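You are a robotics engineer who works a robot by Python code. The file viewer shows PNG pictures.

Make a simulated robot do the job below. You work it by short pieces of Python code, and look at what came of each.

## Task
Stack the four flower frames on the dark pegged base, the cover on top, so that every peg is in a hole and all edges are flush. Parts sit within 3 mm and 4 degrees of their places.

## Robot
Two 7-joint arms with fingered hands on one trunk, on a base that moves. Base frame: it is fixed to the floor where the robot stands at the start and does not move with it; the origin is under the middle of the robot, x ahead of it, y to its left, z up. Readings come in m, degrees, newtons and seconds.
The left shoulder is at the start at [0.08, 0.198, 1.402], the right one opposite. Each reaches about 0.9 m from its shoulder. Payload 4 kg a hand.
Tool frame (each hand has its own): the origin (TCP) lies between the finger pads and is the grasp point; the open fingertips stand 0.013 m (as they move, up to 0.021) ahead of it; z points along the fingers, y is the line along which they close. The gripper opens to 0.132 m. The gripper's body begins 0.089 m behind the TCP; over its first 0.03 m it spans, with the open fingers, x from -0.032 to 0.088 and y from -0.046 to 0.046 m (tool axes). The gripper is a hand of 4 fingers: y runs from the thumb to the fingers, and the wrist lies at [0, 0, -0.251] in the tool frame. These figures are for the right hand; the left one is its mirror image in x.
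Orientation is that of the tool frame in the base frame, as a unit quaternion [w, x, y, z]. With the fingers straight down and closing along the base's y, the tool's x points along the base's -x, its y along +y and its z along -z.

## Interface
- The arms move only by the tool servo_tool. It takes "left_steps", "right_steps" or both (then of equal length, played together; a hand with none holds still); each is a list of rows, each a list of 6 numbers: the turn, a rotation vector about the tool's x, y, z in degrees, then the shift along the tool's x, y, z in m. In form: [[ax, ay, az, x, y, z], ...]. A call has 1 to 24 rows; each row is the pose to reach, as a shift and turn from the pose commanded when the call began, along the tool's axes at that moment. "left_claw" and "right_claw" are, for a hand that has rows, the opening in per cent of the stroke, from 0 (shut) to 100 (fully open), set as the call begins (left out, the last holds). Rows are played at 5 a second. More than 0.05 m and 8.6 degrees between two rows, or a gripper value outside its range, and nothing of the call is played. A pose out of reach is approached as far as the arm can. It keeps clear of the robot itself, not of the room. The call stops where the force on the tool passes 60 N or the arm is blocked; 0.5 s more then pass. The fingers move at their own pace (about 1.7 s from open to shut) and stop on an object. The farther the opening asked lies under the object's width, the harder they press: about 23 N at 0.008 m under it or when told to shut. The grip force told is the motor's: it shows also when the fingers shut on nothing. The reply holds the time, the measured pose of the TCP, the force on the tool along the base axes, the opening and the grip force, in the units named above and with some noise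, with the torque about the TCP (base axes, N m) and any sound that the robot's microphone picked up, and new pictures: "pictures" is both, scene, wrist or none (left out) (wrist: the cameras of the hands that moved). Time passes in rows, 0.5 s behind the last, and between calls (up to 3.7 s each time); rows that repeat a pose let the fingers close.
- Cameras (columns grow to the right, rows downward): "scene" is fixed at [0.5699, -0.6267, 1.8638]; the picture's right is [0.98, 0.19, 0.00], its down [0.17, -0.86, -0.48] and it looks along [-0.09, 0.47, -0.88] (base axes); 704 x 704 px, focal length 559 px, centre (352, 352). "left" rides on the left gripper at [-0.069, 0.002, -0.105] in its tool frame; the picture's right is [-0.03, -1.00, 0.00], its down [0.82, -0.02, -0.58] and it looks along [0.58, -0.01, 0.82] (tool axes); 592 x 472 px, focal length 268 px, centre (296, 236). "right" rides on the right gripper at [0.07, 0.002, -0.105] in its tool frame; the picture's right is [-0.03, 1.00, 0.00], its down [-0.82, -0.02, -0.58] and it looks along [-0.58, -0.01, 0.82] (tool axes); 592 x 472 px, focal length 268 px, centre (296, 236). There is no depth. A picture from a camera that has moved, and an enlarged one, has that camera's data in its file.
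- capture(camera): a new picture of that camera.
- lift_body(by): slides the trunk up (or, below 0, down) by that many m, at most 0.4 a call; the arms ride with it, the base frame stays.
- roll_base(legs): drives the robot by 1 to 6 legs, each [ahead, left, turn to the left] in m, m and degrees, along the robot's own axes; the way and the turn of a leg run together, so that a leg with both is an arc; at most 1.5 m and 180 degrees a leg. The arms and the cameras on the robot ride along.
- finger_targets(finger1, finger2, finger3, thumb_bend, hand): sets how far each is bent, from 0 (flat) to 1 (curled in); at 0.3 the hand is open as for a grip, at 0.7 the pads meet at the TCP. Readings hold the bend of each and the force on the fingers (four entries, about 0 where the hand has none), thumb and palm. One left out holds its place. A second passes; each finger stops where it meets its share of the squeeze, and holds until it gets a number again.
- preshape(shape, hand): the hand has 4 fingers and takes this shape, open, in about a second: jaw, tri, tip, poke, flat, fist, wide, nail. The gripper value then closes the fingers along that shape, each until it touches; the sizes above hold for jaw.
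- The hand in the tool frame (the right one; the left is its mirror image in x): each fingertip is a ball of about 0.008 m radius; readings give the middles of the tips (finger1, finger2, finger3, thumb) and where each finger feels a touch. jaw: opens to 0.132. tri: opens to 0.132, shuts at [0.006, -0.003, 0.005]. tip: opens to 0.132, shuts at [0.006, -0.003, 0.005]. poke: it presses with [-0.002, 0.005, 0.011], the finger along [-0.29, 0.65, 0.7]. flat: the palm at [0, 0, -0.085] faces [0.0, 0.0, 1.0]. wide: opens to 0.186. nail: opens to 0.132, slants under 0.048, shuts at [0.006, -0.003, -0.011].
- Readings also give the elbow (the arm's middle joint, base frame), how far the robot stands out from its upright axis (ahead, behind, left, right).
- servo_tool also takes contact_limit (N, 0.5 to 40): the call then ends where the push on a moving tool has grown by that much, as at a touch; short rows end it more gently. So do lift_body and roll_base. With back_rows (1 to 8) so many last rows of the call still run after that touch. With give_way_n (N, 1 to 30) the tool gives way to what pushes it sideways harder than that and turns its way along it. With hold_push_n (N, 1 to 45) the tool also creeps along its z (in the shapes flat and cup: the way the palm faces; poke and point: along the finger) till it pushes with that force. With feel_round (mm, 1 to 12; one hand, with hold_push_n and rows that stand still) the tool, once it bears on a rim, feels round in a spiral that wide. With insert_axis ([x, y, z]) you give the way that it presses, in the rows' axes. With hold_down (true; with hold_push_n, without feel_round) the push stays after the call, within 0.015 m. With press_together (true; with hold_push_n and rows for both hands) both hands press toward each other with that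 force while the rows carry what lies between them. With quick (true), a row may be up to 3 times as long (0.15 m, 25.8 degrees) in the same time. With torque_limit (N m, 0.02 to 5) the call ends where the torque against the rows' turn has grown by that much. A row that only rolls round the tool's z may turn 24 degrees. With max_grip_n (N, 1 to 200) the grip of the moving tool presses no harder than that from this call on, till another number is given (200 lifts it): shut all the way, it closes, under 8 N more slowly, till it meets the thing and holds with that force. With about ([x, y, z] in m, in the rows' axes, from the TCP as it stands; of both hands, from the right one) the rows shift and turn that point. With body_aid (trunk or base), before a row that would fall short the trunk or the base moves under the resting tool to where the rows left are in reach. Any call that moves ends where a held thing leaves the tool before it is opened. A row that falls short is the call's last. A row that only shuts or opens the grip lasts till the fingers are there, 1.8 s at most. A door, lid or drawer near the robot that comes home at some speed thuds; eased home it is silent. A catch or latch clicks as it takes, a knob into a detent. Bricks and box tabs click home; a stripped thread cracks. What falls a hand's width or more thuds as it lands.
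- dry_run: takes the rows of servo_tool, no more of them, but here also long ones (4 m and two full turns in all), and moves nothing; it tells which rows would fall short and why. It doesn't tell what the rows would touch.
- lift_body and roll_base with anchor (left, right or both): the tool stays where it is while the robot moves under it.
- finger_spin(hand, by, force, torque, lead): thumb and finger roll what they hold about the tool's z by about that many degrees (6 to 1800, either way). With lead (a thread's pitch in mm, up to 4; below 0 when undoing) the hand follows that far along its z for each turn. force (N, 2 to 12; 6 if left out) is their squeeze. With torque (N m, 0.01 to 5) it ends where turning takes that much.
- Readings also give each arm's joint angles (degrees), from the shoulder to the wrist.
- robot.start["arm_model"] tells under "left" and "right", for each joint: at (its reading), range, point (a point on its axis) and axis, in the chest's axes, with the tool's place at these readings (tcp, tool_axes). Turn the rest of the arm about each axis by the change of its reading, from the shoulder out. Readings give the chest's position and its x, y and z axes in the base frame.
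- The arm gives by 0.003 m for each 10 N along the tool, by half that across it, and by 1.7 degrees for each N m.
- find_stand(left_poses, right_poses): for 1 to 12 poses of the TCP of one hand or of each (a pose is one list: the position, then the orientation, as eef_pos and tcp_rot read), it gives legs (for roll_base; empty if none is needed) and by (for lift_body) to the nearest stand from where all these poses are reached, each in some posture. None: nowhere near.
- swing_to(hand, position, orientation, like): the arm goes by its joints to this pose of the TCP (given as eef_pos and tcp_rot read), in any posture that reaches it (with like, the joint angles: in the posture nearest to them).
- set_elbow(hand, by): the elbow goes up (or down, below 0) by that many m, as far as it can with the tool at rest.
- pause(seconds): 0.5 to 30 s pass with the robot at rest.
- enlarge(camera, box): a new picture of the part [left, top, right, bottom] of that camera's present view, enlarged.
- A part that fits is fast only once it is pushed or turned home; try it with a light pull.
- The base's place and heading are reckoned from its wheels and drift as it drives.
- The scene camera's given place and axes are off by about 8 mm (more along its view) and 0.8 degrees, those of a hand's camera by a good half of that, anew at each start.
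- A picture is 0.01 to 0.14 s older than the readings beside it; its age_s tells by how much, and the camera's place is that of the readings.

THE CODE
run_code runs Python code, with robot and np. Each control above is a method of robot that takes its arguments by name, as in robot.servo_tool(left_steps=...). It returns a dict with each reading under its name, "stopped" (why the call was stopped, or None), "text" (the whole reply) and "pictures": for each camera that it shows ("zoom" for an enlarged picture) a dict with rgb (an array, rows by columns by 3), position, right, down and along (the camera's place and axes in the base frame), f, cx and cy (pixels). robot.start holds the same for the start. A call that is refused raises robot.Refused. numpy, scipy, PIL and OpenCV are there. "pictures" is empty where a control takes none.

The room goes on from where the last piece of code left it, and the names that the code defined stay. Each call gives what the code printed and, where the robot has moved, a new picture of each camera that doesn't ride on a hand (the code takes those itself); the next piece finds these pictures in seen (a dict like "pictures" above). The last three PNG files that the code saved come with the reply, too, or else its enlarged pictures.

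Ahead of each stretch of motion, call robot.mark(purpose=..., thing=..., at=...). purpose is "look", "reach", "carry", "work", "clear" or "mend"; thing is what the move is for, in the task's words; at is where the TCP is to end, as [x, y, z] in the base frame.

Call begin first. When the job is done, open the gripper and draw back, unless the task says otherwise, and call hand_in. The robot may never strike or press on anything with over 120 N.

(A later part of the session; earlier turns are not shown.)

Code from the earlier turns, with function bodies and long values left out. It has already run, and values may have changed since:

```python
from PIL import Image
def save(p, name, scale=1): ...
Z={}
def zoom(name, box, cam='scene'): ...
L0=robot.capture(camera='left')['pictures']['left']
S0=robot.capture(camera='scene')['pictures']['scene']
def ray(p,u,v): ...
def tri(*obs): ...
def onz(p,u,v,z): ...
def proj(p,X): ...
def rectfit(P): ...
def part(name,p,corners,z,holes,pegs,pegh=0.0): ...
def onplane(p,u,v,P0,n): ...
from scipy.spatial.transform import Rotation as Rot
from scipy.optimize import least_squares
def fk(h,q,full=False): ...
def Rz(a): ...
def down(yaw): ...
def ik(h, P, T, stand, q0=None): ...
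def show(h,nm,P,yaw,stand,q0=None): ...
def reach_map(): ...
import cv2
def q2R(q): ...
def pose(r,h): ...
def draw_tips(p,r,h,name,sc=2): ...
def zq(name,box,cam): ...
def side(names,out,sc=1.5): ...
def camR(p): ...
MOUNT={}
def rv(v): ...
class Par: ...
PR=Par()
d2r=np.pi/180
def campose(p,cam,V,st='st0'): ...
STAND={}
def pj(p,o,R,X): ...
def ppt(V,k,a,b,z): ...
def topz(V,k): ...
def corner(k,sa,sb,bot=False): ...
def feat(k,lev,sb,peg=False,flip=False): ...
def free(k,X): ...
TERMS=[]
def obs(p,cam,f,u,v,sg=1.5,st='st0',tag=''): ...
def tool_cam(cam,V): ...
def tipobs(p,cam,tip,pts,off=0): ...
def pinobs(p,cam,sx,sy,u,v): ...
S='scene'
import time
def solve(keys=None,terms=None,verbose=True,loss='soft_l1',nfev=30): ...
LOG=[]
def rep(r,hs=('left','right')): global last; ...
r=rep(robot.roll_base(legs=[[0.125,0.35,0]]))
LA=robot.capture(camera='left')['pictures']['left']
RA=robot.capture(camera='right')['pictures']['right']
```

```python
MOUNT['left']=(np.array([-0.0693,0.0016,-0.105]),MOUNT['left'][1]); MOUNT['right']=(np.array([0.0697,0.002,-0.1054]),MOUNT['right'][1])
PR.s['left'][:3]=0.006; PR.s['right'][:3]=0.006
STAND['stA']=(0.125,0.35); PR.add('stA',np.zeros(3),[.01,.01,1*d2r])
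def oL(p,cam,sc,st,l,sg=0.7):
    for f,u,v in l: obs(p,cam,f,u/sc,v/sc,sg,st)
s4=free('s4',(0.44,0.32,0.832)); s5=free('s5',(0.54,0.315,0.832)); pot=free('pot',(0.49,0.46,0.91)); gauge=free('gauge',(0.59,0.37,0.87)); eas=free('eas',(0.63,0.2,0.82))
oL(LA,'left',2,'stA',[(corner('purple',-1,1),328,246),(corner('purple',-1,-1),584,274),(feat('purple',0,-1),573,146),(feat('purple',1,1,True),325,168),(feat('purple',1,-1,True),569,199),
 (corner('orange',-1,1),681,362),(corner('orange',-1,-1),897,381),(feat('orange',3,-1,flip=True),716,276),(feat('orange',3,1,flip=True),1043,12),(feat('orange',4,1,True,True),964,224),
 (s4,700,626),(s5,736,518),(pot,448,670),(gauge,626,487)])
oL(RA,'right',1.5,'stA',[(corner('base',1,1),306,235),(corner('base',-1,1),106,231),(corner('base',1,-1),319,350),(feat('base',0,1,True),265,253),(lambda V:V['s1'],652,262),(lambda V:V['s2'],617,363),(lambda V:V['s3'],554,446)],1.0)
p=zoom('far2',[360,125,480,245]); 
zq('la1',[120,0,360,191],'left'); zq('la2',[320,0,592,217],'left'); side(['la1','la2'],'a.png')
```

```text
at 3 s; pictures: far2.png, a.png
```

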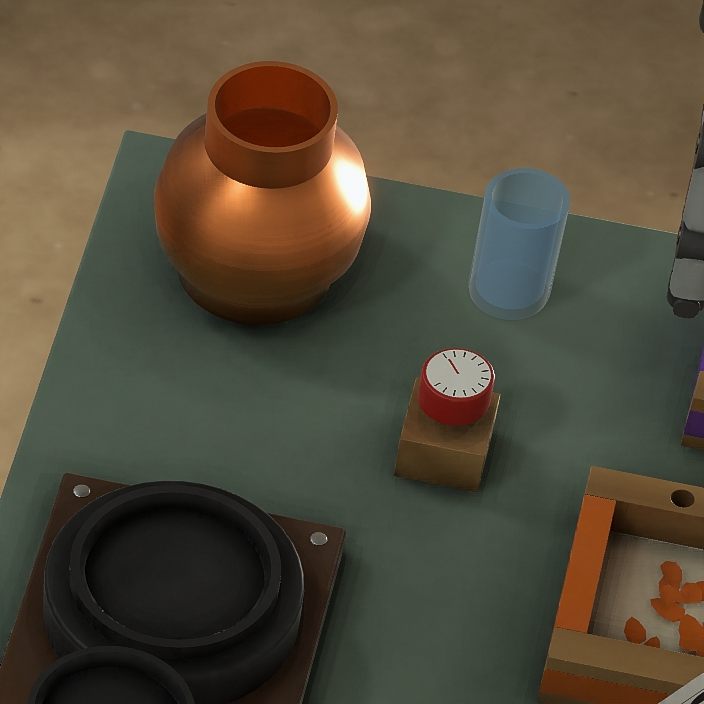

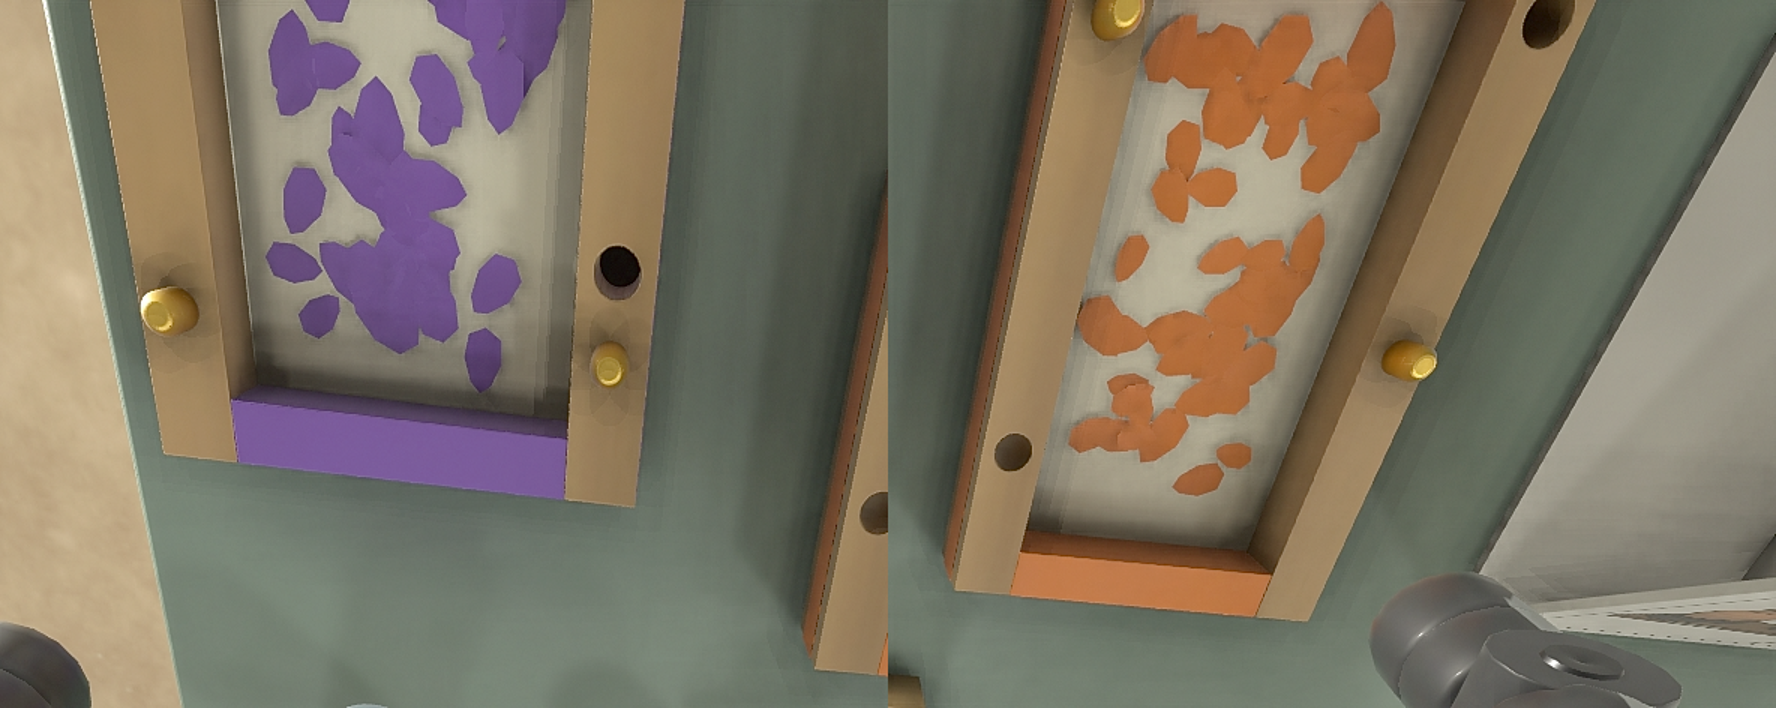

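```python
TERMS[:]=[t for t in TERMS if t[0]!='scene(77,535)']
F2=Z['far2']
obs(F2,S,s4,82,491); obs(F2,S,s5,319,538); obs(F2,S,pot,272,107); obs(F2,S,gauge,457,373); obs(F2,S,corner('orange',-1,1),591,466); obs(F2,S,corner('orange',-1,-1),545,668,2.5)
oL(Z['la1'],'left',1.5,'stA',[(corner('purple',-1,1),163,454),(corner('purple',-1,-1),636,507),(feat('purple',0,-1),617,272),(feat('purple',1,1,True),158,315),(feat('purple',1,-1,True),609,371)],1.2)
oL(Z['la2'],'left',1.5,'stA',[(corner('orange',-1,1),955-888,590),(corner('orange',-1,-1),1309-888,622),(feat('orange',3,-1,flip=True),1013-888,452),(feat('orange',3,1,flip=True),1548-888,20),(feat('orange',4,1,True,True),1423-888,365)],1.2)
solve(loss='linear')
def cal(p,cam,st=None):
    o,R=campose(p,cam,PR.v,st); q=dict(p); q.update(position=o,right=R[:,0],down=R[:,1],along=R[:,2]); return q
def w2o(st,X,yaw=None):
    s=PR.v[st]; c=np.r_[STAND.get(st,(0,0)),0]; Y=rv([0,0,-s[2]])@(np.array(X)-c-np.r_[s[:2],0])+c
    return Y if yaw is None else (Y,np.degrees(yaw-s[2]))
for k in ('purple','orange'): print(k,w2o('stA',np.r_[PR.v[k][:2],topz(PR.v,k)],PR.v[k][2]))
c=cal(Z['la2'],'left'); print('easel side on table',onz(c,(1478-888)/1.5,572/1.5,PR.v['zt'][0]),onz(c,(1776-888)/1.5,32/1.5,PR.v['zt'][0]))
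```

```text
scene [-0.0033  0.0008 -0.0017 -0.0033 -0.0032 -0.0071] +- [0.0026 0.0016 0.002  0.0016 0.0024 0.0012]
left [ 0.0037  0.0049  0.0124  0.0028 -0.001   0.0032] +- [0.0003 0.0004 0.001  0.0024 0.0029 0.0015]
right [ 0.0019 -0.0085 -0.0034  0.0015  0.004   0.0058] +- [0.0002 0.0003 0.0009 0.0016 0.0012 0.0009]
zt [0.8196] +- [0.0011]
dim [0.1497 0.1039 0.027  0.0145 0.0106] +- [0.0003 0.0002 0.0004 0.0005 0.0006]
tipr [ 0.0084 -0.0007] +- [0.0002 0.0009]
pin [ 0.0271  0.07   -0.0171] +- [0.0007 0.0011 0.0016]
pegh [0.011] +- [0.0004]
st0 [-0. -0. -0.] +- [0. 0. 0.]
base [ 0.4482 -0.286   1.4992] +- [0.0005 0.0004 0.002 ]
pink [ 0.4715 -0.4614  1.488 ] +- [0.0005 0.0004 0.002 ]
yellow [ 0.6663 -0.5081 -0.0862] +- [0.0008 0.0005 0.0021]
cover [ 0.6312 -0.3563  1.5016] +- [0.0007 0.0005 0.0023]
purple [ 0.7699  0.4477 -0.0876] +- [0.0011 0.0008 0.0028]
orange [ 0.7232  0.2999 -0.0699] +- [0.001  0.0007 0.0029]
pat [ 0.05   -0.0299 -0.0458 -0.046   0.0204  0.0523 -0.058   0.0356  0.005  -0.0501] +- [0.0004 0.0003 0.0003 0.0003 0.0003 0.0003 0.0003 0.0003 0.0003 0.0004]
rail [0.044] +- [0.0001]
s1 [0.4293 0.0669 0.8349] +- [0.0008 0.0008 0.0015]
s2 [0.5284 0.0599 0.8343] +- [0.0007 0.0007 0.0016]
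s3 [ 0.5638 -0.0095  0.9038] +- [0.0005 0.0004 0.0012]
stA [0.0024 0.0015 0.0003] +- [0.0009 0.0009 0.0014]
s4 [0.448  0.3171 0.8337] +- [0.001  0.0012 0.0015]
s5 [0.5477 0.3097 0.834 ] +- [0.001  0.001  0.0014]
pot [0.4993 0.4718 0.9061] +- [0.0012 0.0011 0.0014]
gauge [0.5924 0.3798 0.8647] +- [0.0011 0.001  0.0013]
eas [0.63 0.2  0.82] +- [0.05 0.05 0.05]
rms 0.6022046584782631
  big right(204,156) [-2.2  2.1]
  big scene(545,668) [ 1.  -3.8]
purple (array([0.7675, 0.446 , 0.8466]), np.float64(-5.0388779537527615))
orange (array([0.7207, 0.2982, 0.8466]), np.float64(-4.025325125574803))
easel side on table [0.6475 0.1869 0.8196] [0.7773 0.1795 0.8196]
at 3 s; pictures: none, as the robot has not moved
```

```python
from scipy.spatial.transform import Slerp
def yaw_of(T): return np.degrees(np.arctan2(-T[1,0],-T[0,0]))
def ease(n,a=0.25,b=0.3):
    t=(np.arange(1000)+.5)/1000; v=np.minimum(1,np.minimum(t/max(a,1e-6),(1-t)/max(b,1e-6))); s=np.cumsum(v); s/=s[-1]
    return np.interp(np.arange(1,n+1)/n,np.r_[0,t+.0005],np.r_[0,s])
def curve(pts,rad=0.05):
    pts=[np.array(p,float) for p in pts]; out=[pts[0]]
    for i in range(1,len(pts)-1):
        a,b,c=pts[i-1],pts[i],pts[i+1]; la,lc=np.linalg.norm(a-b),np.linalg.norm(c-b)
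        ra=min(rad,la*(0.6 if i==1 else .5)); rc=min(rad,lc*(0.6 if i==len(pts)-2 else .5))
        p0=b+(a-b)/la*ra; p2=b+(c-b)/lc*rc
        for t in np.linspace(0,1,15): out.append((1-t)**2*p0+2*t*(1-t)*b+t*t*p2)
    out.append(pts[-1]); out=np.array(out); s=np.r_[0,np.cumsum(np.linalg.norm(np.diff(out,axis=0),axis=1))]
    return lambda u: np.array([np.interp(u*s[-1],s,out[:,j]) for j in range(3)]).T, s[-1]
CUR={}
def cur(h): return CUR[h] if h in CUR else pose(last,h)
def plan(h,way,dyaw=None,yaw=None,n=None,span=(0,1),yspan=(0,1),Tend=None,rad=0.05,speed=0.04,ez=(0.25,0.3),yez=(0.12,0.12)):
    P0,T0=cur(h); y0=yaw_of(T0)
    if Tend is not None: yaw=yaw_of(Tend)
    if yaw is None: yaw=y0+(dyaw or 0)
    dy=(yaw-y0+180)%360-180
    if dyaw is not None and abs(dy-dyaw)>180: dy+=360*np.sign(dyaw-dy)
    f,Ln=curve([P0]+list(way),rad)
    if n is None: n=int(max(3,np.ceil(Ln/speed/0.725/(span[1]-span[0])),np.ceil(abs(dy)/8.2/0.88/(yspan[1]-yspan[0]))))
    def prof(sp,e):
        t=np.clip((np.arange(1,n+1)/n-sp[0])/(sp[1]-sp[0]),0,1); return np.interp(t,np.linspace(0,1,201),np.r_[0,ease(200,*e)])
    u=prof(span,ez); w=prof(yspan,yez); Ps=f(u)
    e0=Rot.from_matrix(down(y0).T@T0).as_rotvec(); e1=np.zeros(3) if Tend is None else Rot.from_matrix(down(yaw).T@Tend).as_rotvec()
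    rows=[];poses=[]
    for i in range(n):
        T=down(y0+dy*w[i])@rv(e0+(e1-e0)*w[i]); poses.append((Ps[i],T))
        rows.append(np.r_[np.degrees(Rot.from_matrix(T0.T@T).as_rotvec()),T0.T@(Ps[i]-P0)].round(5).tolist())
    st=np.linalg.norm(np.diff(np.vstack([P0,Ps]),axis=0),axis=1).max(); an=np.abs(np.diff(np.r_[0,w*dy])).max()
    print(h,'rows',n,'len %.3f'%Ln,'dyaw %.1f'%dy,'max step %.3f / %.1f deg'%(st,an))
    return rows,poses
print('cradle',tri((cal(S0,'scene'),757/2,495/2),(cal(L0,'left','st0'),268/1.5,378/1.5)))
rl,pl=plan('left',[(0.7675,0.446,0.841)],yaw=175,dyaw=175,n=24)
rr,pr=plan('right',[(0.50,0.16,1.02),(0.58,0.24,1.0)],yaw=176,dyaw=176,n=24)
print(robot.dry_run(left_steps=rl,right_steps=rr)['text'])
```

```text
cradle (array([0.4843, 0.1426, 0.9061]), [0.0007, 0.0007])
left rows 24 len 0.174 dyaw 175.0 max step 0.010 / 8.3 deg
right rows 24 len 0.395 dyaw 176.1 max step 0.023 / 8.3 deg
right hand would fall short: row 3, 4, 5, 6, 7, 8, 9, 10, 11, 12, 13, 14, 15, 16, 17, 18, 19, 20, 21, 22, 23, 24 (row 3: the arm would meet the robot's body; short by 0.004 m and 3.0 degrees; another posture of the arm reaches the last pose; with body_aid the robot looks for a place from which the rows are in reach)
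left fingertips at the last pose, as now bent (base frame): [[0.74, 0.374, 0.838], [0.776, 0.37, 0.838], [0.789, 0.518, 0.838], [0.753, 0.521, 0.838]]
right fingertips at the last pose, as now bent (base frame): [[0.591, 0.164, 0.996], [0.555, 0.167, 0.996], [0.565, 0.314, 0.996], [0.601, 0.312, 0.996]]
at 3 s; pictures: scene
```

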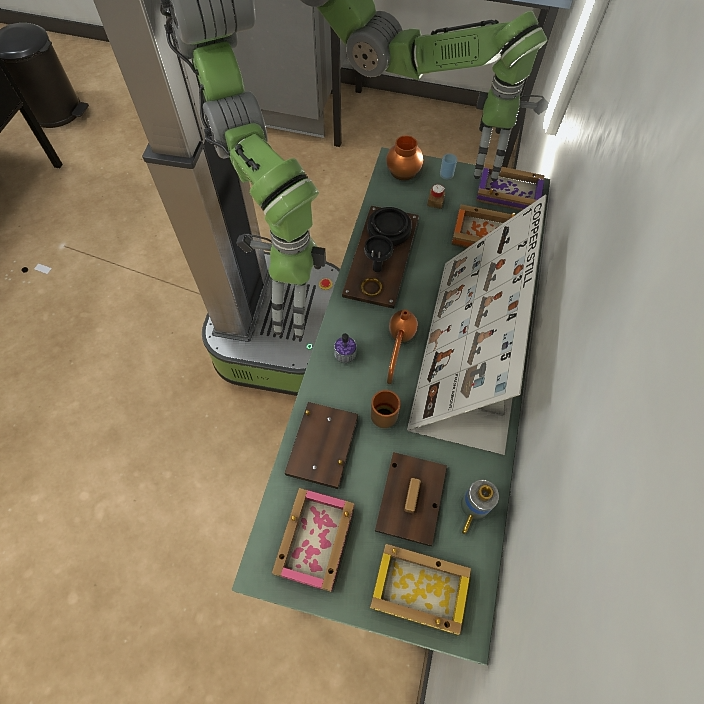

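```python
def dr(**k):
    t=robot.dry_run(**k)['text']; print('   ',[l for l in t.split('\n') if 'fingertips' not in l])
for way in ([(0.50,-0.06,1.02),(0.58,0.24,1.0)],[(0.55,-0.05,1.0),(0.58,0.24,1.0)],[(0.48,-0.06,0.99),(0.58,0.24,0.99)],[(0.52,0.0,1.0),(0.58,0.24,1.0)],[(0.58,0.24,1.0)]):
    rr,pr=plan('right',way,yaw=176,dyaw=176,n=24,rad=0.12); dr(right_steps=rr)
```

```text
right rows 24 len 0.427 dyaw 176.1 max step 0.025 / 8.3 deg
    ['every row is in reach']
right rows 24 len 0.450 dyaw 176.1 max step 0.026 / 8.3 deg
    ['every row is in reach']
right rows 24 len 0.422 dyaw 176.1 max step 0.024 / 8.3 deg
    ['every row is in reach']
right rows 24 len 0.413 dyaw 176.1 max step 0.024 / 8.3 deg
    ["right hand would fall short: row 4, 5, 6, 7, 8, 9, 10, 11, 12, 13, 14, 15, 16, 17, 18, 19, 20, 21, 22, 23, 24 (row 4: the arm would meet the robot's body; short by 0.013 m and 8.0 degrees; another posture of the arm reaches the last pose; with body_aid the robot looks for a place from which the rows are in reach)"]
right rows 24 len 0.392 dyaw 176.1 max step 0.023 / 8.3 deg
    ["right hand would fall short: row 3, 4, 5, 6, 7, 8, 9, 10, 11, 12, 13, 14, 15, 16, 17, 18, 19, 20, 21, 22, 23, 24 (row 3: the arm would meet the robot's body; short by 0.004 m and 3.0 degrees; another posture of the arm reaches the last pose; with body_aid the robot looks for a place from which the rows are in reach)"]
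at 3 s; pictures: scene
```

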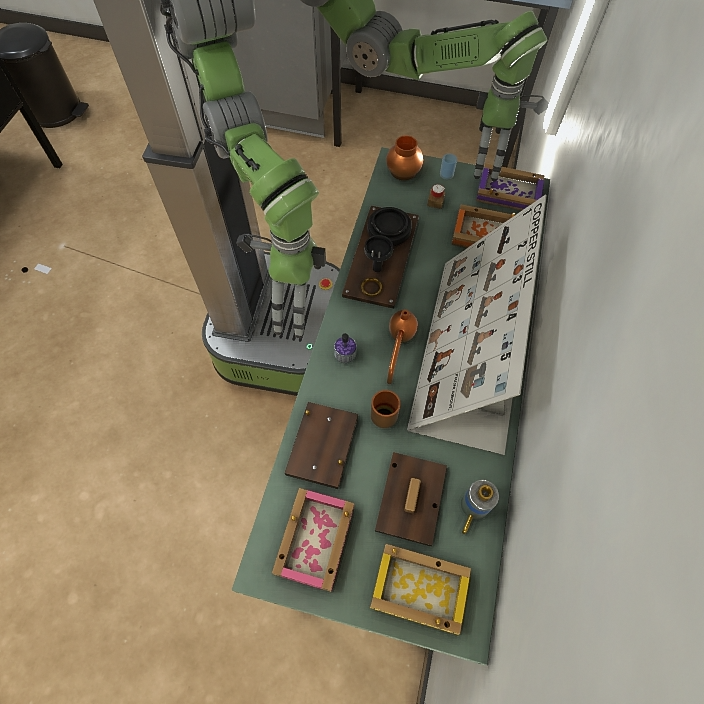

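```python
rl,pl=plan('left',[(0.7675,0.446,0.90)],yaw=175,dyaw=175,n=24,ez=(0.6,0.25))
rr,pr=plan('right',[(0.50,-0.06,1.02),(0.58,0.24,1.0)],yaw=176,dyaw=176,n=24,rad=0.12)
t=robot.dry_run(left_steps=rl,right_steps=rr)['text']; print(t)
assert 'every row' in t
robot.mark(purpose='reach',thing='purple flower frame',at=[0.7675,0.446,0.841])
r=rep(robot.servo_tool(left_steps=rl,right_steps=rr,left_claw=93,right_claw=93))
print(r['left_fingertips'])
LB=robot.capture(camera='left')['pictures']['left']; RB=robot.capture(camera='right')['pictures']['right']
def tool_from_pic(p,h):
    T=camR(p)@MOUNT[h][1].T; return np.array(p['position'])-T@MOUNT[h][0],T
for h,p in (('left',LB),('right',RB)):
    P,T=pose(r,h); print(h,T.T@(np.array(p['position'])-P), np.degrees(Rot.from_matrix(T.T@tool_from_pic(p,h)[1]).as_rotvec()))
HOLES={'purple':(0,False),'pink':(1,False),'yellow':(2,False),'orange':(3,True),'cover':(4,True)}
PEGS={'base':(0,False),'purple':(1,False),'pink':(2,False),'yellow':(3,False),'orange':(4,True)}
def local_feats(k,V):
    L,W=V['dim'][:2]/2; th=V['dim'][{'base':3,'cover':4}.get(k,2)]
    top=np.array([(L,W,0),(-L,W,0),(-L,-W,0),(L,-W,0)]); H=[];G=[]
    for D,out,z in ((HOLES,H,0),(PEGS,G,V['pegh'][0])):
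        if k in D:
            lev,fl=D[k]
            for j,sb in enumerate((1,-1)): out.append(np.array([V['pat'][2*lev+j]*(-1 if fl else 1),sb*V['rail'][0]*(-1 if fl else 1),z]))
    return top,th,H,G
def part_pose(k,V=None):
    V=V or PR.v; return np.r_[V[k][:2],topz(V,k)],rv([0,0,V[k][2]])
def overlay(p,cam,st,items,name,sc=2,gamma=1.0):
    o,R=campose(p,cam,PR.v,st) if not isinstance(st,tuple) else st
    im=np.ascontiguousarray(p['rgb']).astype(float); im=(255*(im/255)**gamma).astype(np.uint8)
    im=cv2.resize(im,None,fx=sc,fy=sc,interpolation=cv2.INTER_CUBIC)
    def dots(X,col):
        X=np.atleast_2d(X); ok=((X-o)@R)[:,2]>0.01
        for u,v in pj(p,o,R,X[ok])*sc:
            if -5<u<im.shape[1]+5 and -5<v<im.shape[0]+5: cv2.circle(im,(int(round((u-.5)*8)),int(round((v-.5)*8))),8,col,-1,cv2.LINE_AA,3)
    for it in items:
        k,(P,T)=(it,part_pose(it)) if isinstance(it,str) else it
        top,th,H,G=local_feats(k,PR.v); t=np.linspace(0,1,25)[:,None]; an=np.linspace(0,2*np.pi,12,endpoint=False); cir=np.c_[np.cos(an),np.sin(an),0*an]
        for i in range(4):
            dots(P+(top[i]*(1-t)+top[(i+1)%4]*t)@T.T,(255,0,0)); dots(P+T@(top[i]-[0,0,th]),(0,255,255))
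        for c in H: dots(P+(c+0.005*cir)@T.T,(0,255,0))
        for c in G: dots(P+(c+0.0024*cir[::2])@T.T,(0,0,255))
    Image.fromarray(im).save(name)
overlay(LB,'left','stA',['purple','orange'],'LB.png'); overlay(RB,'right','stA',['purple','orange'],'RB.png')
```

```text
left rows 24 len 0.129 dyaw 175.0 max step 0.009 / 8.3 deg
right rows 24 len 0.427 dyaw 176.1 max step 0.025 / 8.3 deg
every row is in reach
left fingertips at the last pose, as now bent (base frame): [[0.74, 0.374, 0.897], [0.776, 0.37, 0.897], [0.789, 0.518, 0.897], [0.753, 0.521, 0.897]]
right fingertips at the last pose, as now bent (base frame): [[0.591, 0.164, 0.996], [0.555, 0.167, 0.996], [0.565, 0.314, 0.996], [0.601, 0.312, 0.996]]
stopped: None clock 8.8 base [0.1251, 0.3491, 0.2] chest z 1.4004
  left [0.7648 0.4456 0.9029] yaw 175.07 z-axis [ 0.0001  0.002  -1.    ] F [-0.2, -0.7, 0.3] Tq [0.01, -0.05, -0.03] w 0.1209 g 0.1 q [-10.2, 48.7, -10.2, 53.5, 143.3, 112.1, 58.8]
  right [0.5778 0.2388 1.0005] yaw 176.10 z-axis [ 0.0001  0.002  -1.    ] F [0.9, 0.5, 0.0] Tq [0.0, -0.01, -0.03] w 0.122 g 0.1 q [-13.4, -28.8, 85.0, 52.4, 126.9, 138.9, -126.0]
  > left joints allow a turn about the tool's z of: [230.0, -110.0]
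  > right joints allow a turn about the tool's z of: [310.0, -50.0]
[[-0.0183, 0.0689, 0.0053], [0.0178, 0.0694, 0.005], [0.0179, -0.0691, 0.0051], [-0.0183, -0.0692, 0.0041]]
left [-0.0686  0.0015 -0.1046] [-0.1477 -0.0508  0.1172]
right [ 0.0692  0.0002 -0.1055] [-0.1514  0.1999  0.0122]
at 9 s; pictures: scene, LB.png, RB.png
```

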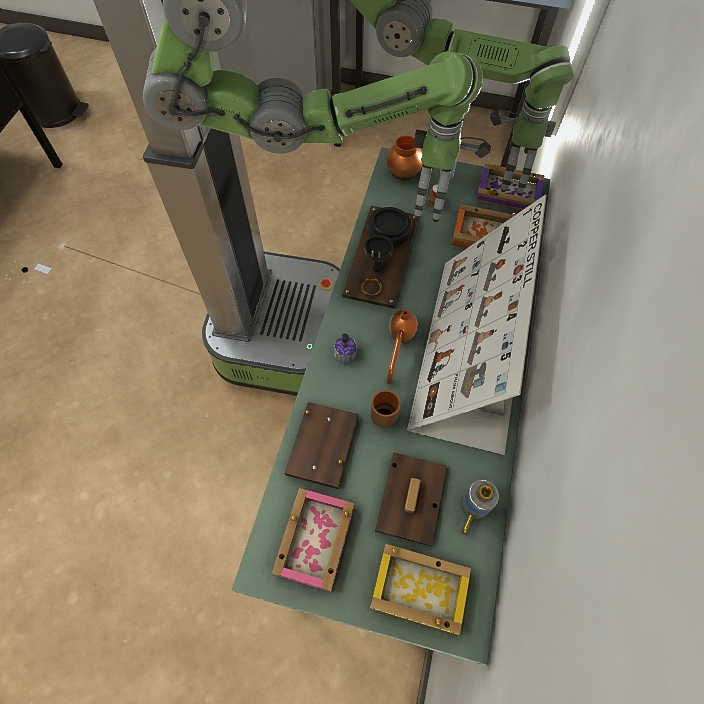

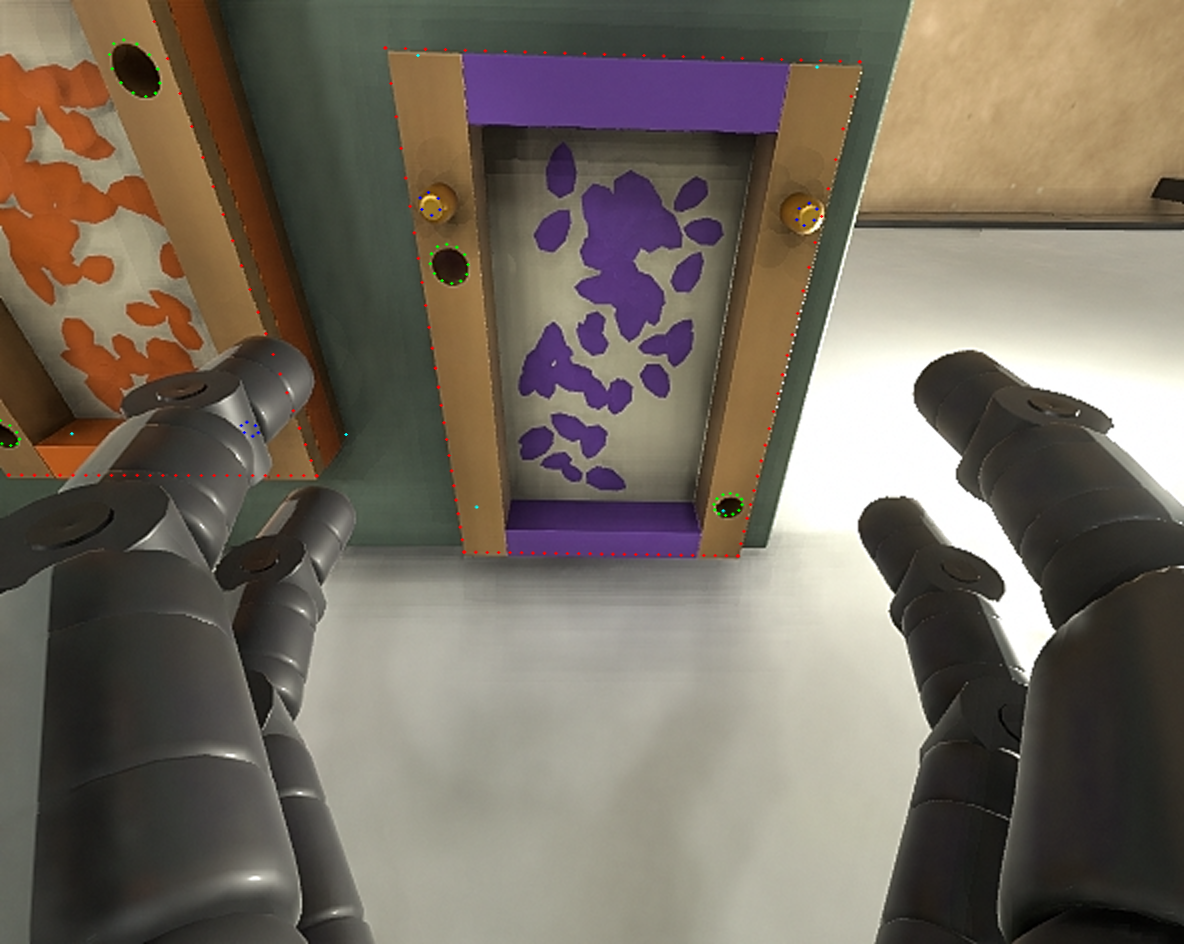

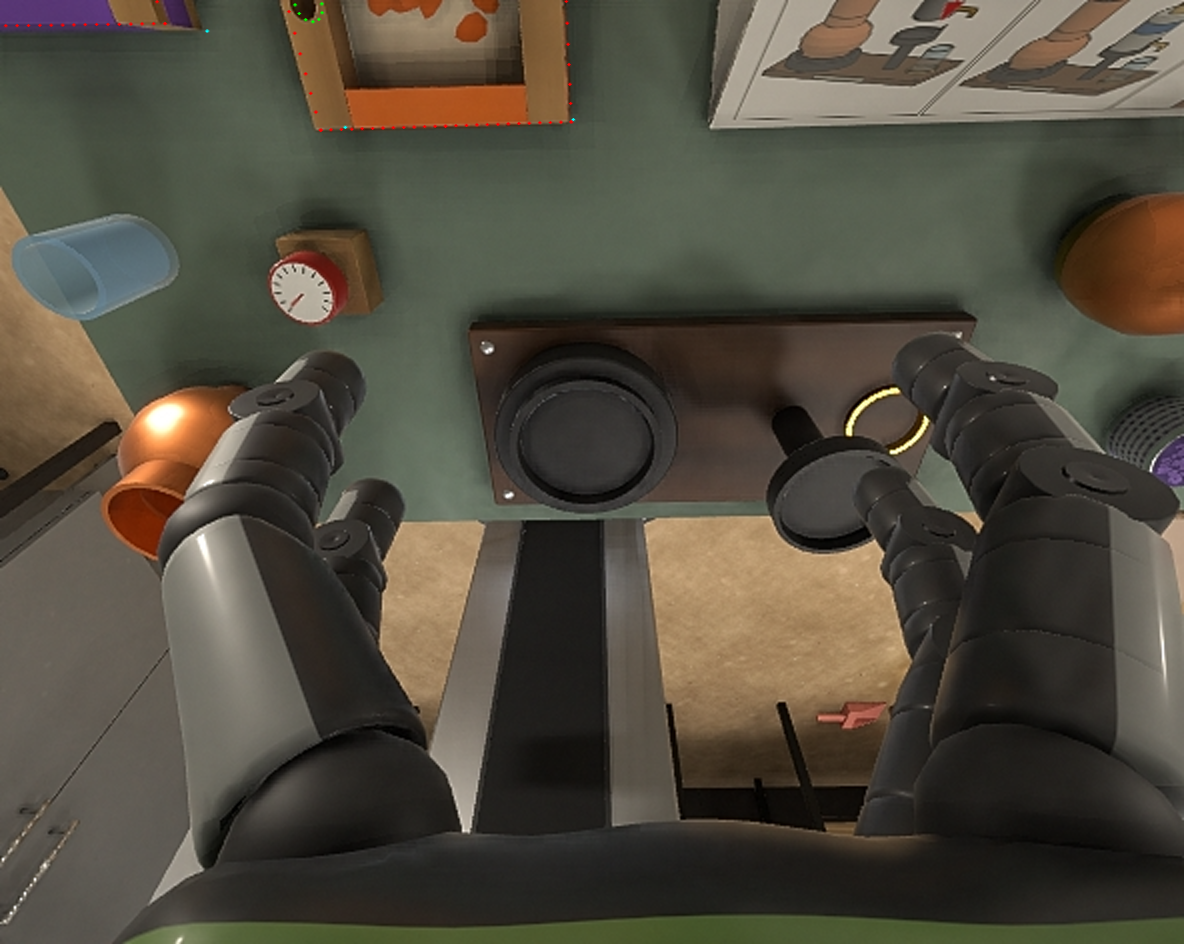

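```python
from scipy.ndimage import map_coordinates, gaussian_filter
PR.add('hr',0.005,0.0005)
def model_pts(k,V,spec):
    # spec rows: (type, index, t) -> local point and tangent
    top,th,H,G=local_feats(k,V); ty,ix,t=spec[:,0],spec[:,1].astype(int),spec[:,2]
    X=np.zeros((len(spec),3)); D=np.zeros((len(spec),3))
    m=(ty==0)|(ty==2); a=top[ix[m]]; b=top[(ix[m]+1)%4]; X[m]=a+(b-a)*t[m,None]; D[m]=(b-a)/np.linalg.norm(b-a,axis=1)[:,None]
    X[ty==2,2]-=th
    m=ty==1
    if m.any():
        c=np.array(H)[ix[m]]; X[m]=c+V['hr'][0]*np.c_[np.cos(t[m]),np.sin(t[m]),0*t[m]]; D[m]=np.c_[np.sin(t[m]),-np.cos(t[m]),0*t[m]]
    return X,D
def find_edges(p,o,R,k,P,T,win=3,edges=(0,1,2,3),bottom=(),holes=True,thr=6,n=30,keep=None):
    spec=[(0,i,t) for i in edges for t in np.linspace(.03,.97,n)]+[(2,i,t) for i in bottom for t in np.linspace(.03,.97,n)]
    if holes and k in HOLES: spec+=[(1,i,t) for i in (0,1) for t in np.linspace(0,2*np.pi,16,endpoint=False)]
    spec=np.array(spec,float); X,D=model_pts(k,PR.v,spec); Xw=P+X@T.T
    Nl=np.cross([0,0,1.],D)   # points into the wood
    uv=pj(p,o,R,Xw); tg=pj(p,o,R,Xw+1e-4*D@T.T)-uv; tg/=np.linalg.norm(tg,axis=1)[:,None]; nm=np.c_[-tg[:,1],tg[:,0]]
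    inn=pj(p,o,R,Xw+np.where(spec[:,:1]==2,np.array([0,0,1.]),Nl)@T.T*1e-4)-uv; nm*=np.sign((nm*inn).sum(1))[:,None]
    im=gaussian_filter(np.asarray(p['rgb'],float),(0.7,0.7,0)); Hh,Ww=im.shape[:2]
    s=np.arange(-win-2,win+2.01,0.25); out=[]
    for j in range(len(spec)):
        if ((Xw[j]-o)@R)[2]<0.02 or not(win+3<uv[j,0]<Ww-win-3 and win+3<uv[j,1]<Hh-win-3): continue
        if keep is not None and not keep(uv[j],X[j]): continue
        offs=(-2,-1,0,1,2) if spec[j,0]!=1 else (0,)
        pr=np.mean([[map_coordinates(im[...,c],[uv[j,1]-.5+s*nm[j,1]+a*tg[j,1],uv[j,0]-.5+s*nm[j,0]+a*tg[j,0]],order=1) for c in range(3)] for a in offs],axis=0)
        g=np.linalg.norm(pr[:,4:]-pr[:,:-4],axis=0); sg=s[2:-2]; ok=np.abs(sg)<=win; i=np.argmax(g*ok)
        if g[i]<thr or abs(sg[i])>=win-0.01: continue
        lo,hi=max(0,i-4),min(len(g),i+5); w=np.maximum(g[lo:hi]-0.6*g[i],0); d=(w*sg[lo:hi]).sum()/w.sum()
        ci=pr[:,min(len(s)-1,i+2+8)]
        if (ci.max()-ci.min())/max(ci.max(),1)<0.28 or (ci[1]>ci[0]*1.05 and ci[1]>ci[2]): continue
        out.append((j,d))
    if not out: return None
    j=np.array([a for a,_ in out]); d=np.array([b for _,b in out])
    return dict(spec=spec[j],uv=uv[j]+nm[j]*d[:,None],nm=nm[j],d=d)
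def edge_term(p,camf,k,posef,tag,sg=1.0,add=True,**kw):
    o,R=camf(PR.v); P,T=posef(PR.v); E=find_edges(p,o,R,k,P,T,**kw)
    if E is None: print(tag,'no edges'); return None
    def t(V):
        o,R=camf(V); P,T=posef(V); X,_=model_pts(k,V,E['spec']); return ((pj(p,o,R,P+X@T.T)-E['uv'])*E['nm']).sum(1)/sg
    info={('e' if ty==0 else 'h' if ty==1 else 'b')+str(int(ix)):(int(m.sum()),round(float(np.median(E['d'][m])),1)) for ty in (0,1,2) for ix in range(4) for m in [(E['spec'][:,0]==ty)&(E['spec'][:,1]==ix)] if m.any()}
    print(tag,info)
    if add: TERMS[:]=[x for x in TERMS if x[0]!=tag]+[(tag,t)]
    return (tag,t)
def picam(p,cam,st,name):
    if cam=='scene': return lambda V: campose(p,cam,V)
    if name not in PR.v: PR.add(name,np.zeros(6),[0.0004]*3+[0.06*d2r]*3)
    def f(V):
        o,R=campose(p,cam,V,st); return o+V[name][:3], rv(V[name][3:])@R
    return f
def table_edges(p,cam,st,name,k,**kw): return edge_term(p,picam(p,cam,st,name),k,lambda V:part_pose(k,V),name+':'+k,**kw)
def all_edges(win):
    table_edges(LB,'left','stA','pLB','purple',win=win); table_edges(LB,'left','stA','pLB','orange',win=win,holes=True,edges=(3,))
    table_edges(LA,'left','stA','pLA','purple',win=win); table_edges(LA,'left','stA','pLA','orange',win=win,edges=(1,2))
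    table_edges(RB,'right','stA','pRB','orange',win=win,edges=(0,1,2))
all_edges(3)
for k in ('base','pink','yellow','cover'): table_edges(Z[k],'scene',None,'z',k,win=3,sg=2.0)
oL(RB,'right',2,'stA',[(s4,509,495),(s5,487,348),(gauge,302,293)],1.0)
t0=time.time(); solve(verbose=['scene','left','right','zt','dim','purple','orange','pat','hr','stA','pLB','pLA','pRB','base','rail']); print(time.time()-t0)
```

```text
pLB:purple {'e0': (28, -1.7), 'e1': (29, 1.7), 'e2': (30, 0.2), 'e3': (29, -1.5), 'h0': (16, -1.0), 'h1': (16, -0.6)}
pLB:orange {'e3': (14, -1.5), 'h0': (4, -0.8), 'h1': (16, -0.7)}
pLA:purple {'e0': (14, -0.3), 'e1': (29, -0.4), 'e2': (17, -0.2), 'h1': (16, -0.7)}
pLA:orange {'e1': (30, -0.1), 'e2': (27, -0.4), 'h0': (8, -0.6), 'h1': (16, -0.3)}
pRB:orange {'e0': (6, -2.8), 'e1': (30, -0.1), 'e2': (7, 1.4), 'h1': (4, -1.1)}
z:base {'e0': (30, 0.3), 'e1': (30, 0.3), 'e2': (24, -0.0), 'e3': (28, 0.1)}
z:pink {'e0': (30, -0.8), 'e1': (27, 1.3), 'e2': (30, -0.3), 'e3': (30, -0.8), 'h0': (16, -1.1), 'h1': (16, -1.0)}
z:yellow {'e0': (30, -0.3), 'e1': (30, -0.9), 'e2': (17, 0.6), 'e3': (30, -0.9), 'h0': (16, -0.9), 'h1': (16, -1.3)}
z:cover {'e0': (30, 0.3), 'e1': (30, -0.3), 'e2': (30, -0.7), 'e3': (30, -0.6), 'h0': (16, -1.0), 'h1': (16, -0.8)}
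scene [-0.0023 -0.0011 -0.0042 -0.0007 -0.0017 -0.0074] +- [0.002  0.0012 0.0016 0.0011 0.0017 0.0011]
left [ 0.0036  0.0047  0.0124  0.0019 -0.0003  0.0043] +- [0.0002 0.0003 0.001  0.0013 0.0015 0.0011]
right [ 0.002  -0.0087 -0.0033 -0.0001  0.003   0.0056] +- [0.0002 0.0003 0.001  0.0014 0.001  0.0009]
zt [0.8203] +- [0.0011]
dim [0.1495 0.1038 0.0272 0.0142 0.0109] +- [0.0002 0.0001 0.0004 0.0005 0.0005]
base [ 0.4479 -0.2859  1.4983] +- [0.0004 0.0004 0.0015]
purple [ 0.7693  0.4474 -0.0887] +- [0.001  0.0008 0.0019]
orange [ 0.7226  0.3    -0.0722] +- [0.0009 0.0007 0.0022]
pat [ 0.05   -0.0299 -0.0459 -0.046   0.0202  0.052  -0.0578  0.0356  0.005  -0.05  ] +- [0.0003 0.0001 0.0002 0.0002 0.0002 0.0002 0.0002 0.0002 0.0002 0.0002]
rail [0.0439] +- [0.0001]
stA [0.0018 0.001  0.0006] +- [0.0008 0.0009 0.0013]
hr [0.0047] +- [0.]
pLB [-0.0003 -0.0004 -0.0004 -0.0002  0.0003  0.0007] +- [0.0003 0.0003 0.0003 0.001  0.001  0.0008]
pLA [ 0.0002  0.0001 -0.     -0.0001 -0.0002 -0.0009] +- [0.0002 0.0002 0.0002 0.0008 0.0009 0.0009]
pRB [ 0.0002 -0.0002 -0.0004 -0.0007 -0.0002  0.0002] +- [0.0003 0.0003 0.0004 0.001  0.0009 0.001 ]
rms 0.4590666460259985
  big right(204,156) [-2.2  2.5]
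  big scene(545,668) [ 1.  -4.4]
14.64619755744934
at 9 s; pictures: none, as the robot has not moved
```

```python
def cmd_pose(h):
    # commanded position from a dry run, orientation from the hand camera's data
    d=robot.dry_run(**{h+'_steps':[[0,0,0,0,0,0]]}); tips=np.array(d[h+' fingertips at the last pose, as now bent (base frame)'])
    Pm,T=tool_from_pic(robot.capture(camera=h)['pictures'][h],h)
    Pc=tips.mean(0)-T@np.mean(last[h+'_fingertips'],axis=0)
    return Pc,Pm,T
def sync(h,use='pic'):
    Pc,Pm,T=cmd_pose(h); Pr_,Tr_=pose(last,h)
    print(h,'cmd',Pc,'pic',Pm,'read',Pr_,'yaw pic %.2f read %.2f'%(yaw_of(T),yaw_of(Tr_)),'z',T[:,2])
    CUR[h]=(Pm if use=='pic' else Pc,T); return CUR[h]
def move(**k):
    r=robot.servo_tool(**k); CUR.clear()
    return rep(r,[h for h in ('left','right') if h+'_steps' in k])
sync('left')
G,gy=w2o('stA',np.r_[PR.v['purple'][:2],0.840],PR.v['purple'][2]); print(G,gy)
rl,pl=plan('left',[np.r_[G[:2],0.875],G],yaw=gy+180,n=6,rad=0.02)
robot.mark(purpose='reach',thing='purple flower frame',at=G.tolist())
r=move(left_steps=rl)
r=move(left_steps=[[0,0,0,0,0,0]]*3,left_claw=70,max_grip_n=18)
print(r['left_fingertips'],r['left_finger forces'],r['left_bend'])
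LG=robot.capture(camera='left')['pictures']['left']; overlay(LG,'left','stA',['purple','orange'],'LG.png')
```

```text
left cmd [0.7652 0.4457 0.9019] pic [0.7654 0.4452 0.9024] read [0.7648 0.4456 0.9029] yaw pic 174.95 read 175.07 z [-0.001  -0.0005 -1.    ]
[0.7676 0.446  0.84  ] -5.115784056676969
left rows 6 len 0.063 dyaw -0.1 max step 0.014 / 0.0 deg
stopped: None clock 10.8 base [0.1251, 0.3491, 0.2] chest z 1.4004
  left [0.7672 0.4464 0.8382] yaw 175.07 z-axis [-0.0019  0.0021 -1.    ] F [0.1, 0.1, 0.7] Tq [0.01, -0.02, -0.02] w 0.1209 g 0.0 q [-10.1, 61.2, -14.1, 22.3, 156.4, 82.1, 71.7]
  > left joints allow a turn about the tool's z of: [240.0, -100.0]
stopped: None clock 12.6 base [0.1251, 0.3491, 0.2] chest z 1.4004
  left [0.7674 0.4465 0.8384] yaw 175.07 z-axis [-0.0019  0.0021 -1.    ] F [-0.2, 0.2, 0.6] Tq [-0.03, 0.01, -0.05] w 0.0995 g 17.7 q [-10.1, 61.3, -14.1, 22.3, 156.4, 82.2, 71.7]
  > left joints allow a turn about the tool's z of: [240.0, -100.0]
[[-0.0183, 0.0566, 0.0062], [0.0184, 0.0558, 0.0062], [0.0183, -0.0581, 0.0049], [-0.0175, -0.0587, 0.0061]] [15.6, 15.7, 17.0, 0.1, 14.4, 0.0] [0.41, 0.41, 0.4, 0.39]
at 13 s; pictures: scene, LG.png
```

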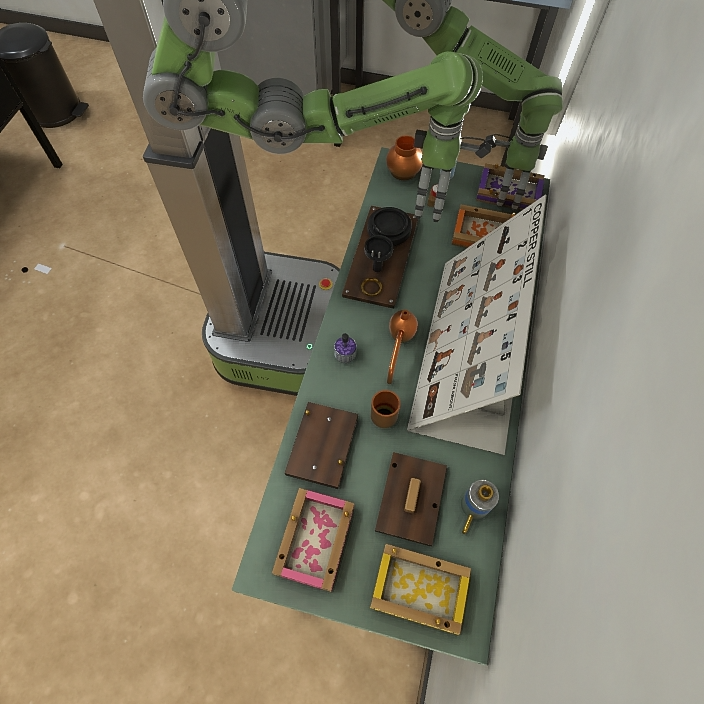

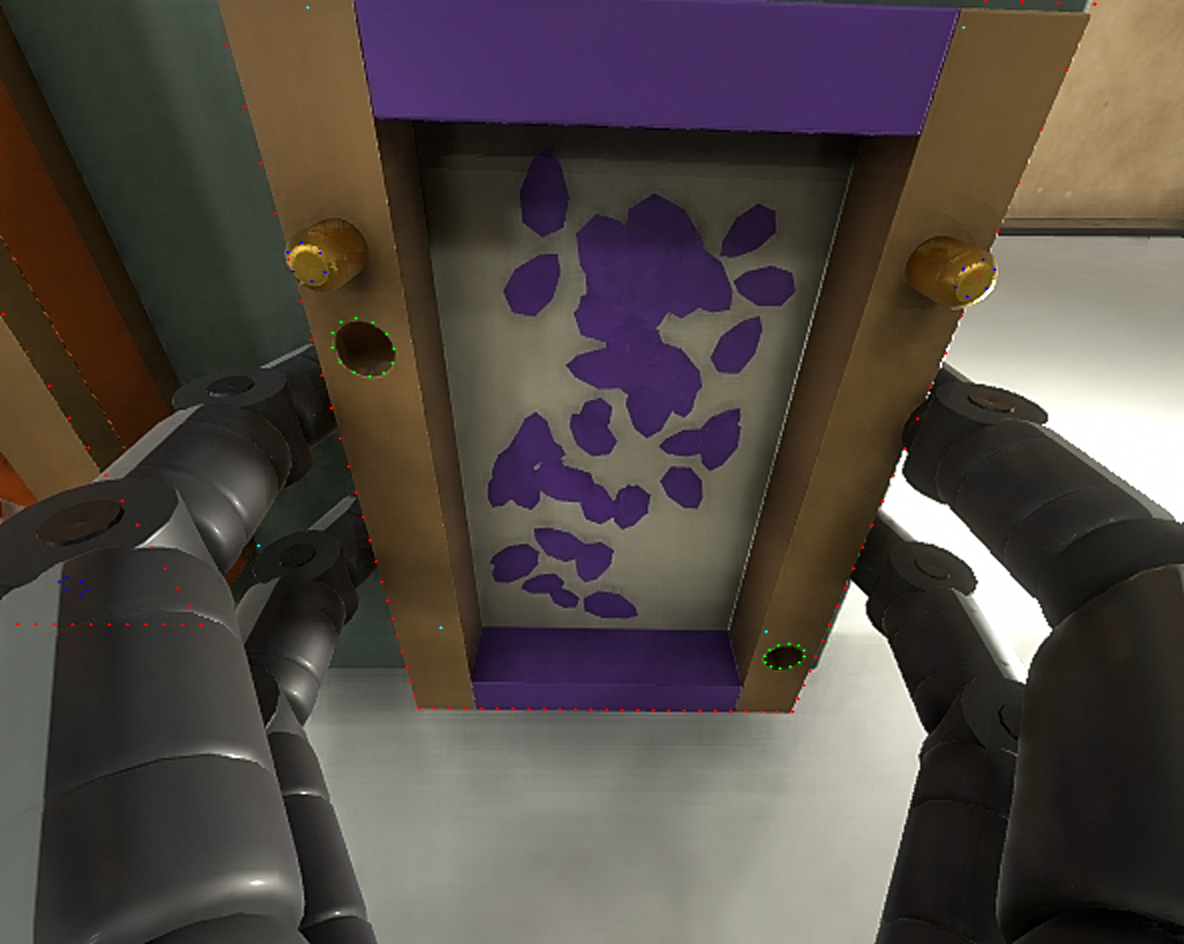

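```python
def held_pose(V,name):
    e=V[name]; return e[:3], rv(e[3:])@HELD0[name]
HELD0={}
def fit_held(p,h,k,name,P0,T0,wins=(5,2.5,2),sig=(0.004,1.5),show=True,**kw):
    HELD0[name]=T0; PR.add(name,np.r_[P0,0,0,0],[sig[0]]*3+[sig[1]*d2r]*3)
    for w in wins:
        t=edge_term(p,lambda V:tool_cam(h,V),k,lambda V:held_pose(V,name),name,sg=0.6,add=False,win=w,**kw)
        solve([name],[t],verbose=False)
    P,T=held_pose(PR.v,name); print(name,'in tool: pos',P*1000,'rot',np.degrees(Rot.from_matrix(T@np.round(T).T).as_rotvec()),'sd',PR.sd[name][:3]*1000,np.degrees(PR.sd[name][3:]))
    if show: overlay(p,h,tool_cam(h,PR.v),[(k,(P,T))],name+'.png')
    return P,T
def in_tool(p,h,k,st):
    Pt,Tt=tool_from_pic(p,h); X,y=w2o(st,part_pose(k)[0],PR.v[k][2]); return Tt.T@(X-Pt),Tt.T@Rz(y)
P0,T0=in_tool(LG,'left','purple','stA'); print('from table model',P0*1000,np.degrees(Rot.from_matrix(T0@np.round(T0).T).as_rotvec()))
HP=fit_held(LG,'left','purple','h_purple0',P0,T0,show=False)
def emu(h,stB,poses):
    P0,T0=pose(last,h); rows=[]
    for X,yaw in poses:
        Xl=Rz(-stB[2])@(np.array(X)-[stB[0],stB[1],0])+[0.1251,0.3491,0]; T=down(yaw-stB[2])
        rows.append(np.r_[np.degrees(Rot.from_matrix(T0.T@T).as_rotvec()),T0.T@(Xl-P0)].tolist())
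    dr(**{h+'_steps':rows})
for stB in [(0.06,-0.59,5),(0.05,-0.56,0)]:
    print(stB)
    emu('left',stB,[((0.448,-0.286,0.99),266),((0.448,-0.286,0.85),266),((0.471,-0.461,0.90),266),((0.471,-0.461,0.84),266),((0.666,-0.508,0.92),175),((0.666,-0.508,0.84),175),((0.448,-0.286,0.96),266),((0.631,-0.356,0.84),266),((0.55,-0.33,1.0),176),((0.448,-0.286,1.0),86),((0.448,-0.286,1.04),86)])
    emu('right',stB,[((0.45,-0.8,1.0),86),((0.448,-0.286,1.0),86),((0.448,-0.286,0.93),86)])
emu('right',(0.1251,0.3491,0),[((0.721,0.298,0.90),176),((0.721,0.298,0.84),176)])
```

```text
from table model [-0.9412 -1.1099 -9.2315] [-0.0216  0.0175  0.0623]
h_purple0 {'e0': (25, -0.1), 'e2': (30, 0.2), 'e3': (30, -0.6), 'h0': (16, -0.1), 'h1': (16, 0.2)}
rms 1.0716943318790186
h_purple0 {'e0': (22, -0.0), 'e1': (1, 0.1), 'e2': (30, -0.0), 'e3': (30, 0.1), 'h0': (16, -0.1), 'h1': (16, 0.1)}
rms 0.5471849065064531
h_purple0 {'e0': (22, 0.0), 'e1': (2, -0.0), 'e2': (30, -0.0), 'e3': (30, 0.1), 'h0': (16, -0.1), 'h1': (16, 0.1)}
rms 0.4449734099329757
h_purple0 in tool: pos [-0.4266 -1.1802 -9.1388] rot [-0.0735  0.1534  0.2941] sd [0.0555 0.055  0.045 ] [0.0992 0.0409 0.0381]
(0.06, -0.59, 5)
    ['every row is in reach']
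    ["right hand would fall short: row 1, 2, 3 (row 1: the arm would meet the robot's body; short by 0.012 m and 7.0 degrees; the last pose is in reach with the trunk moved by -0.3 m; with body_aid the robot looks for a place from which the rows are in reach)"]
(0.05, -0.56, 0)
    ["left hand would fall short: row 11 (row 11: the arm would meet the robot's body; short by 0.019 m and 0.0 degrees; another posture of the arm reaches the last pose; with body_aid the robot looks for a place from which the rows are in reach)"]
    ['right hand would fall short: row 2, 3 (row 2: the arm would meet the other arm; short by 0.233 m and 0.0 degrees; the last pose is in reach with the trunk moved by -0.3 m; with body_aid the robot looks for a place from which the rows are in reach)']
    ['every row is in reach']
at 13 s; pictures: scene
```

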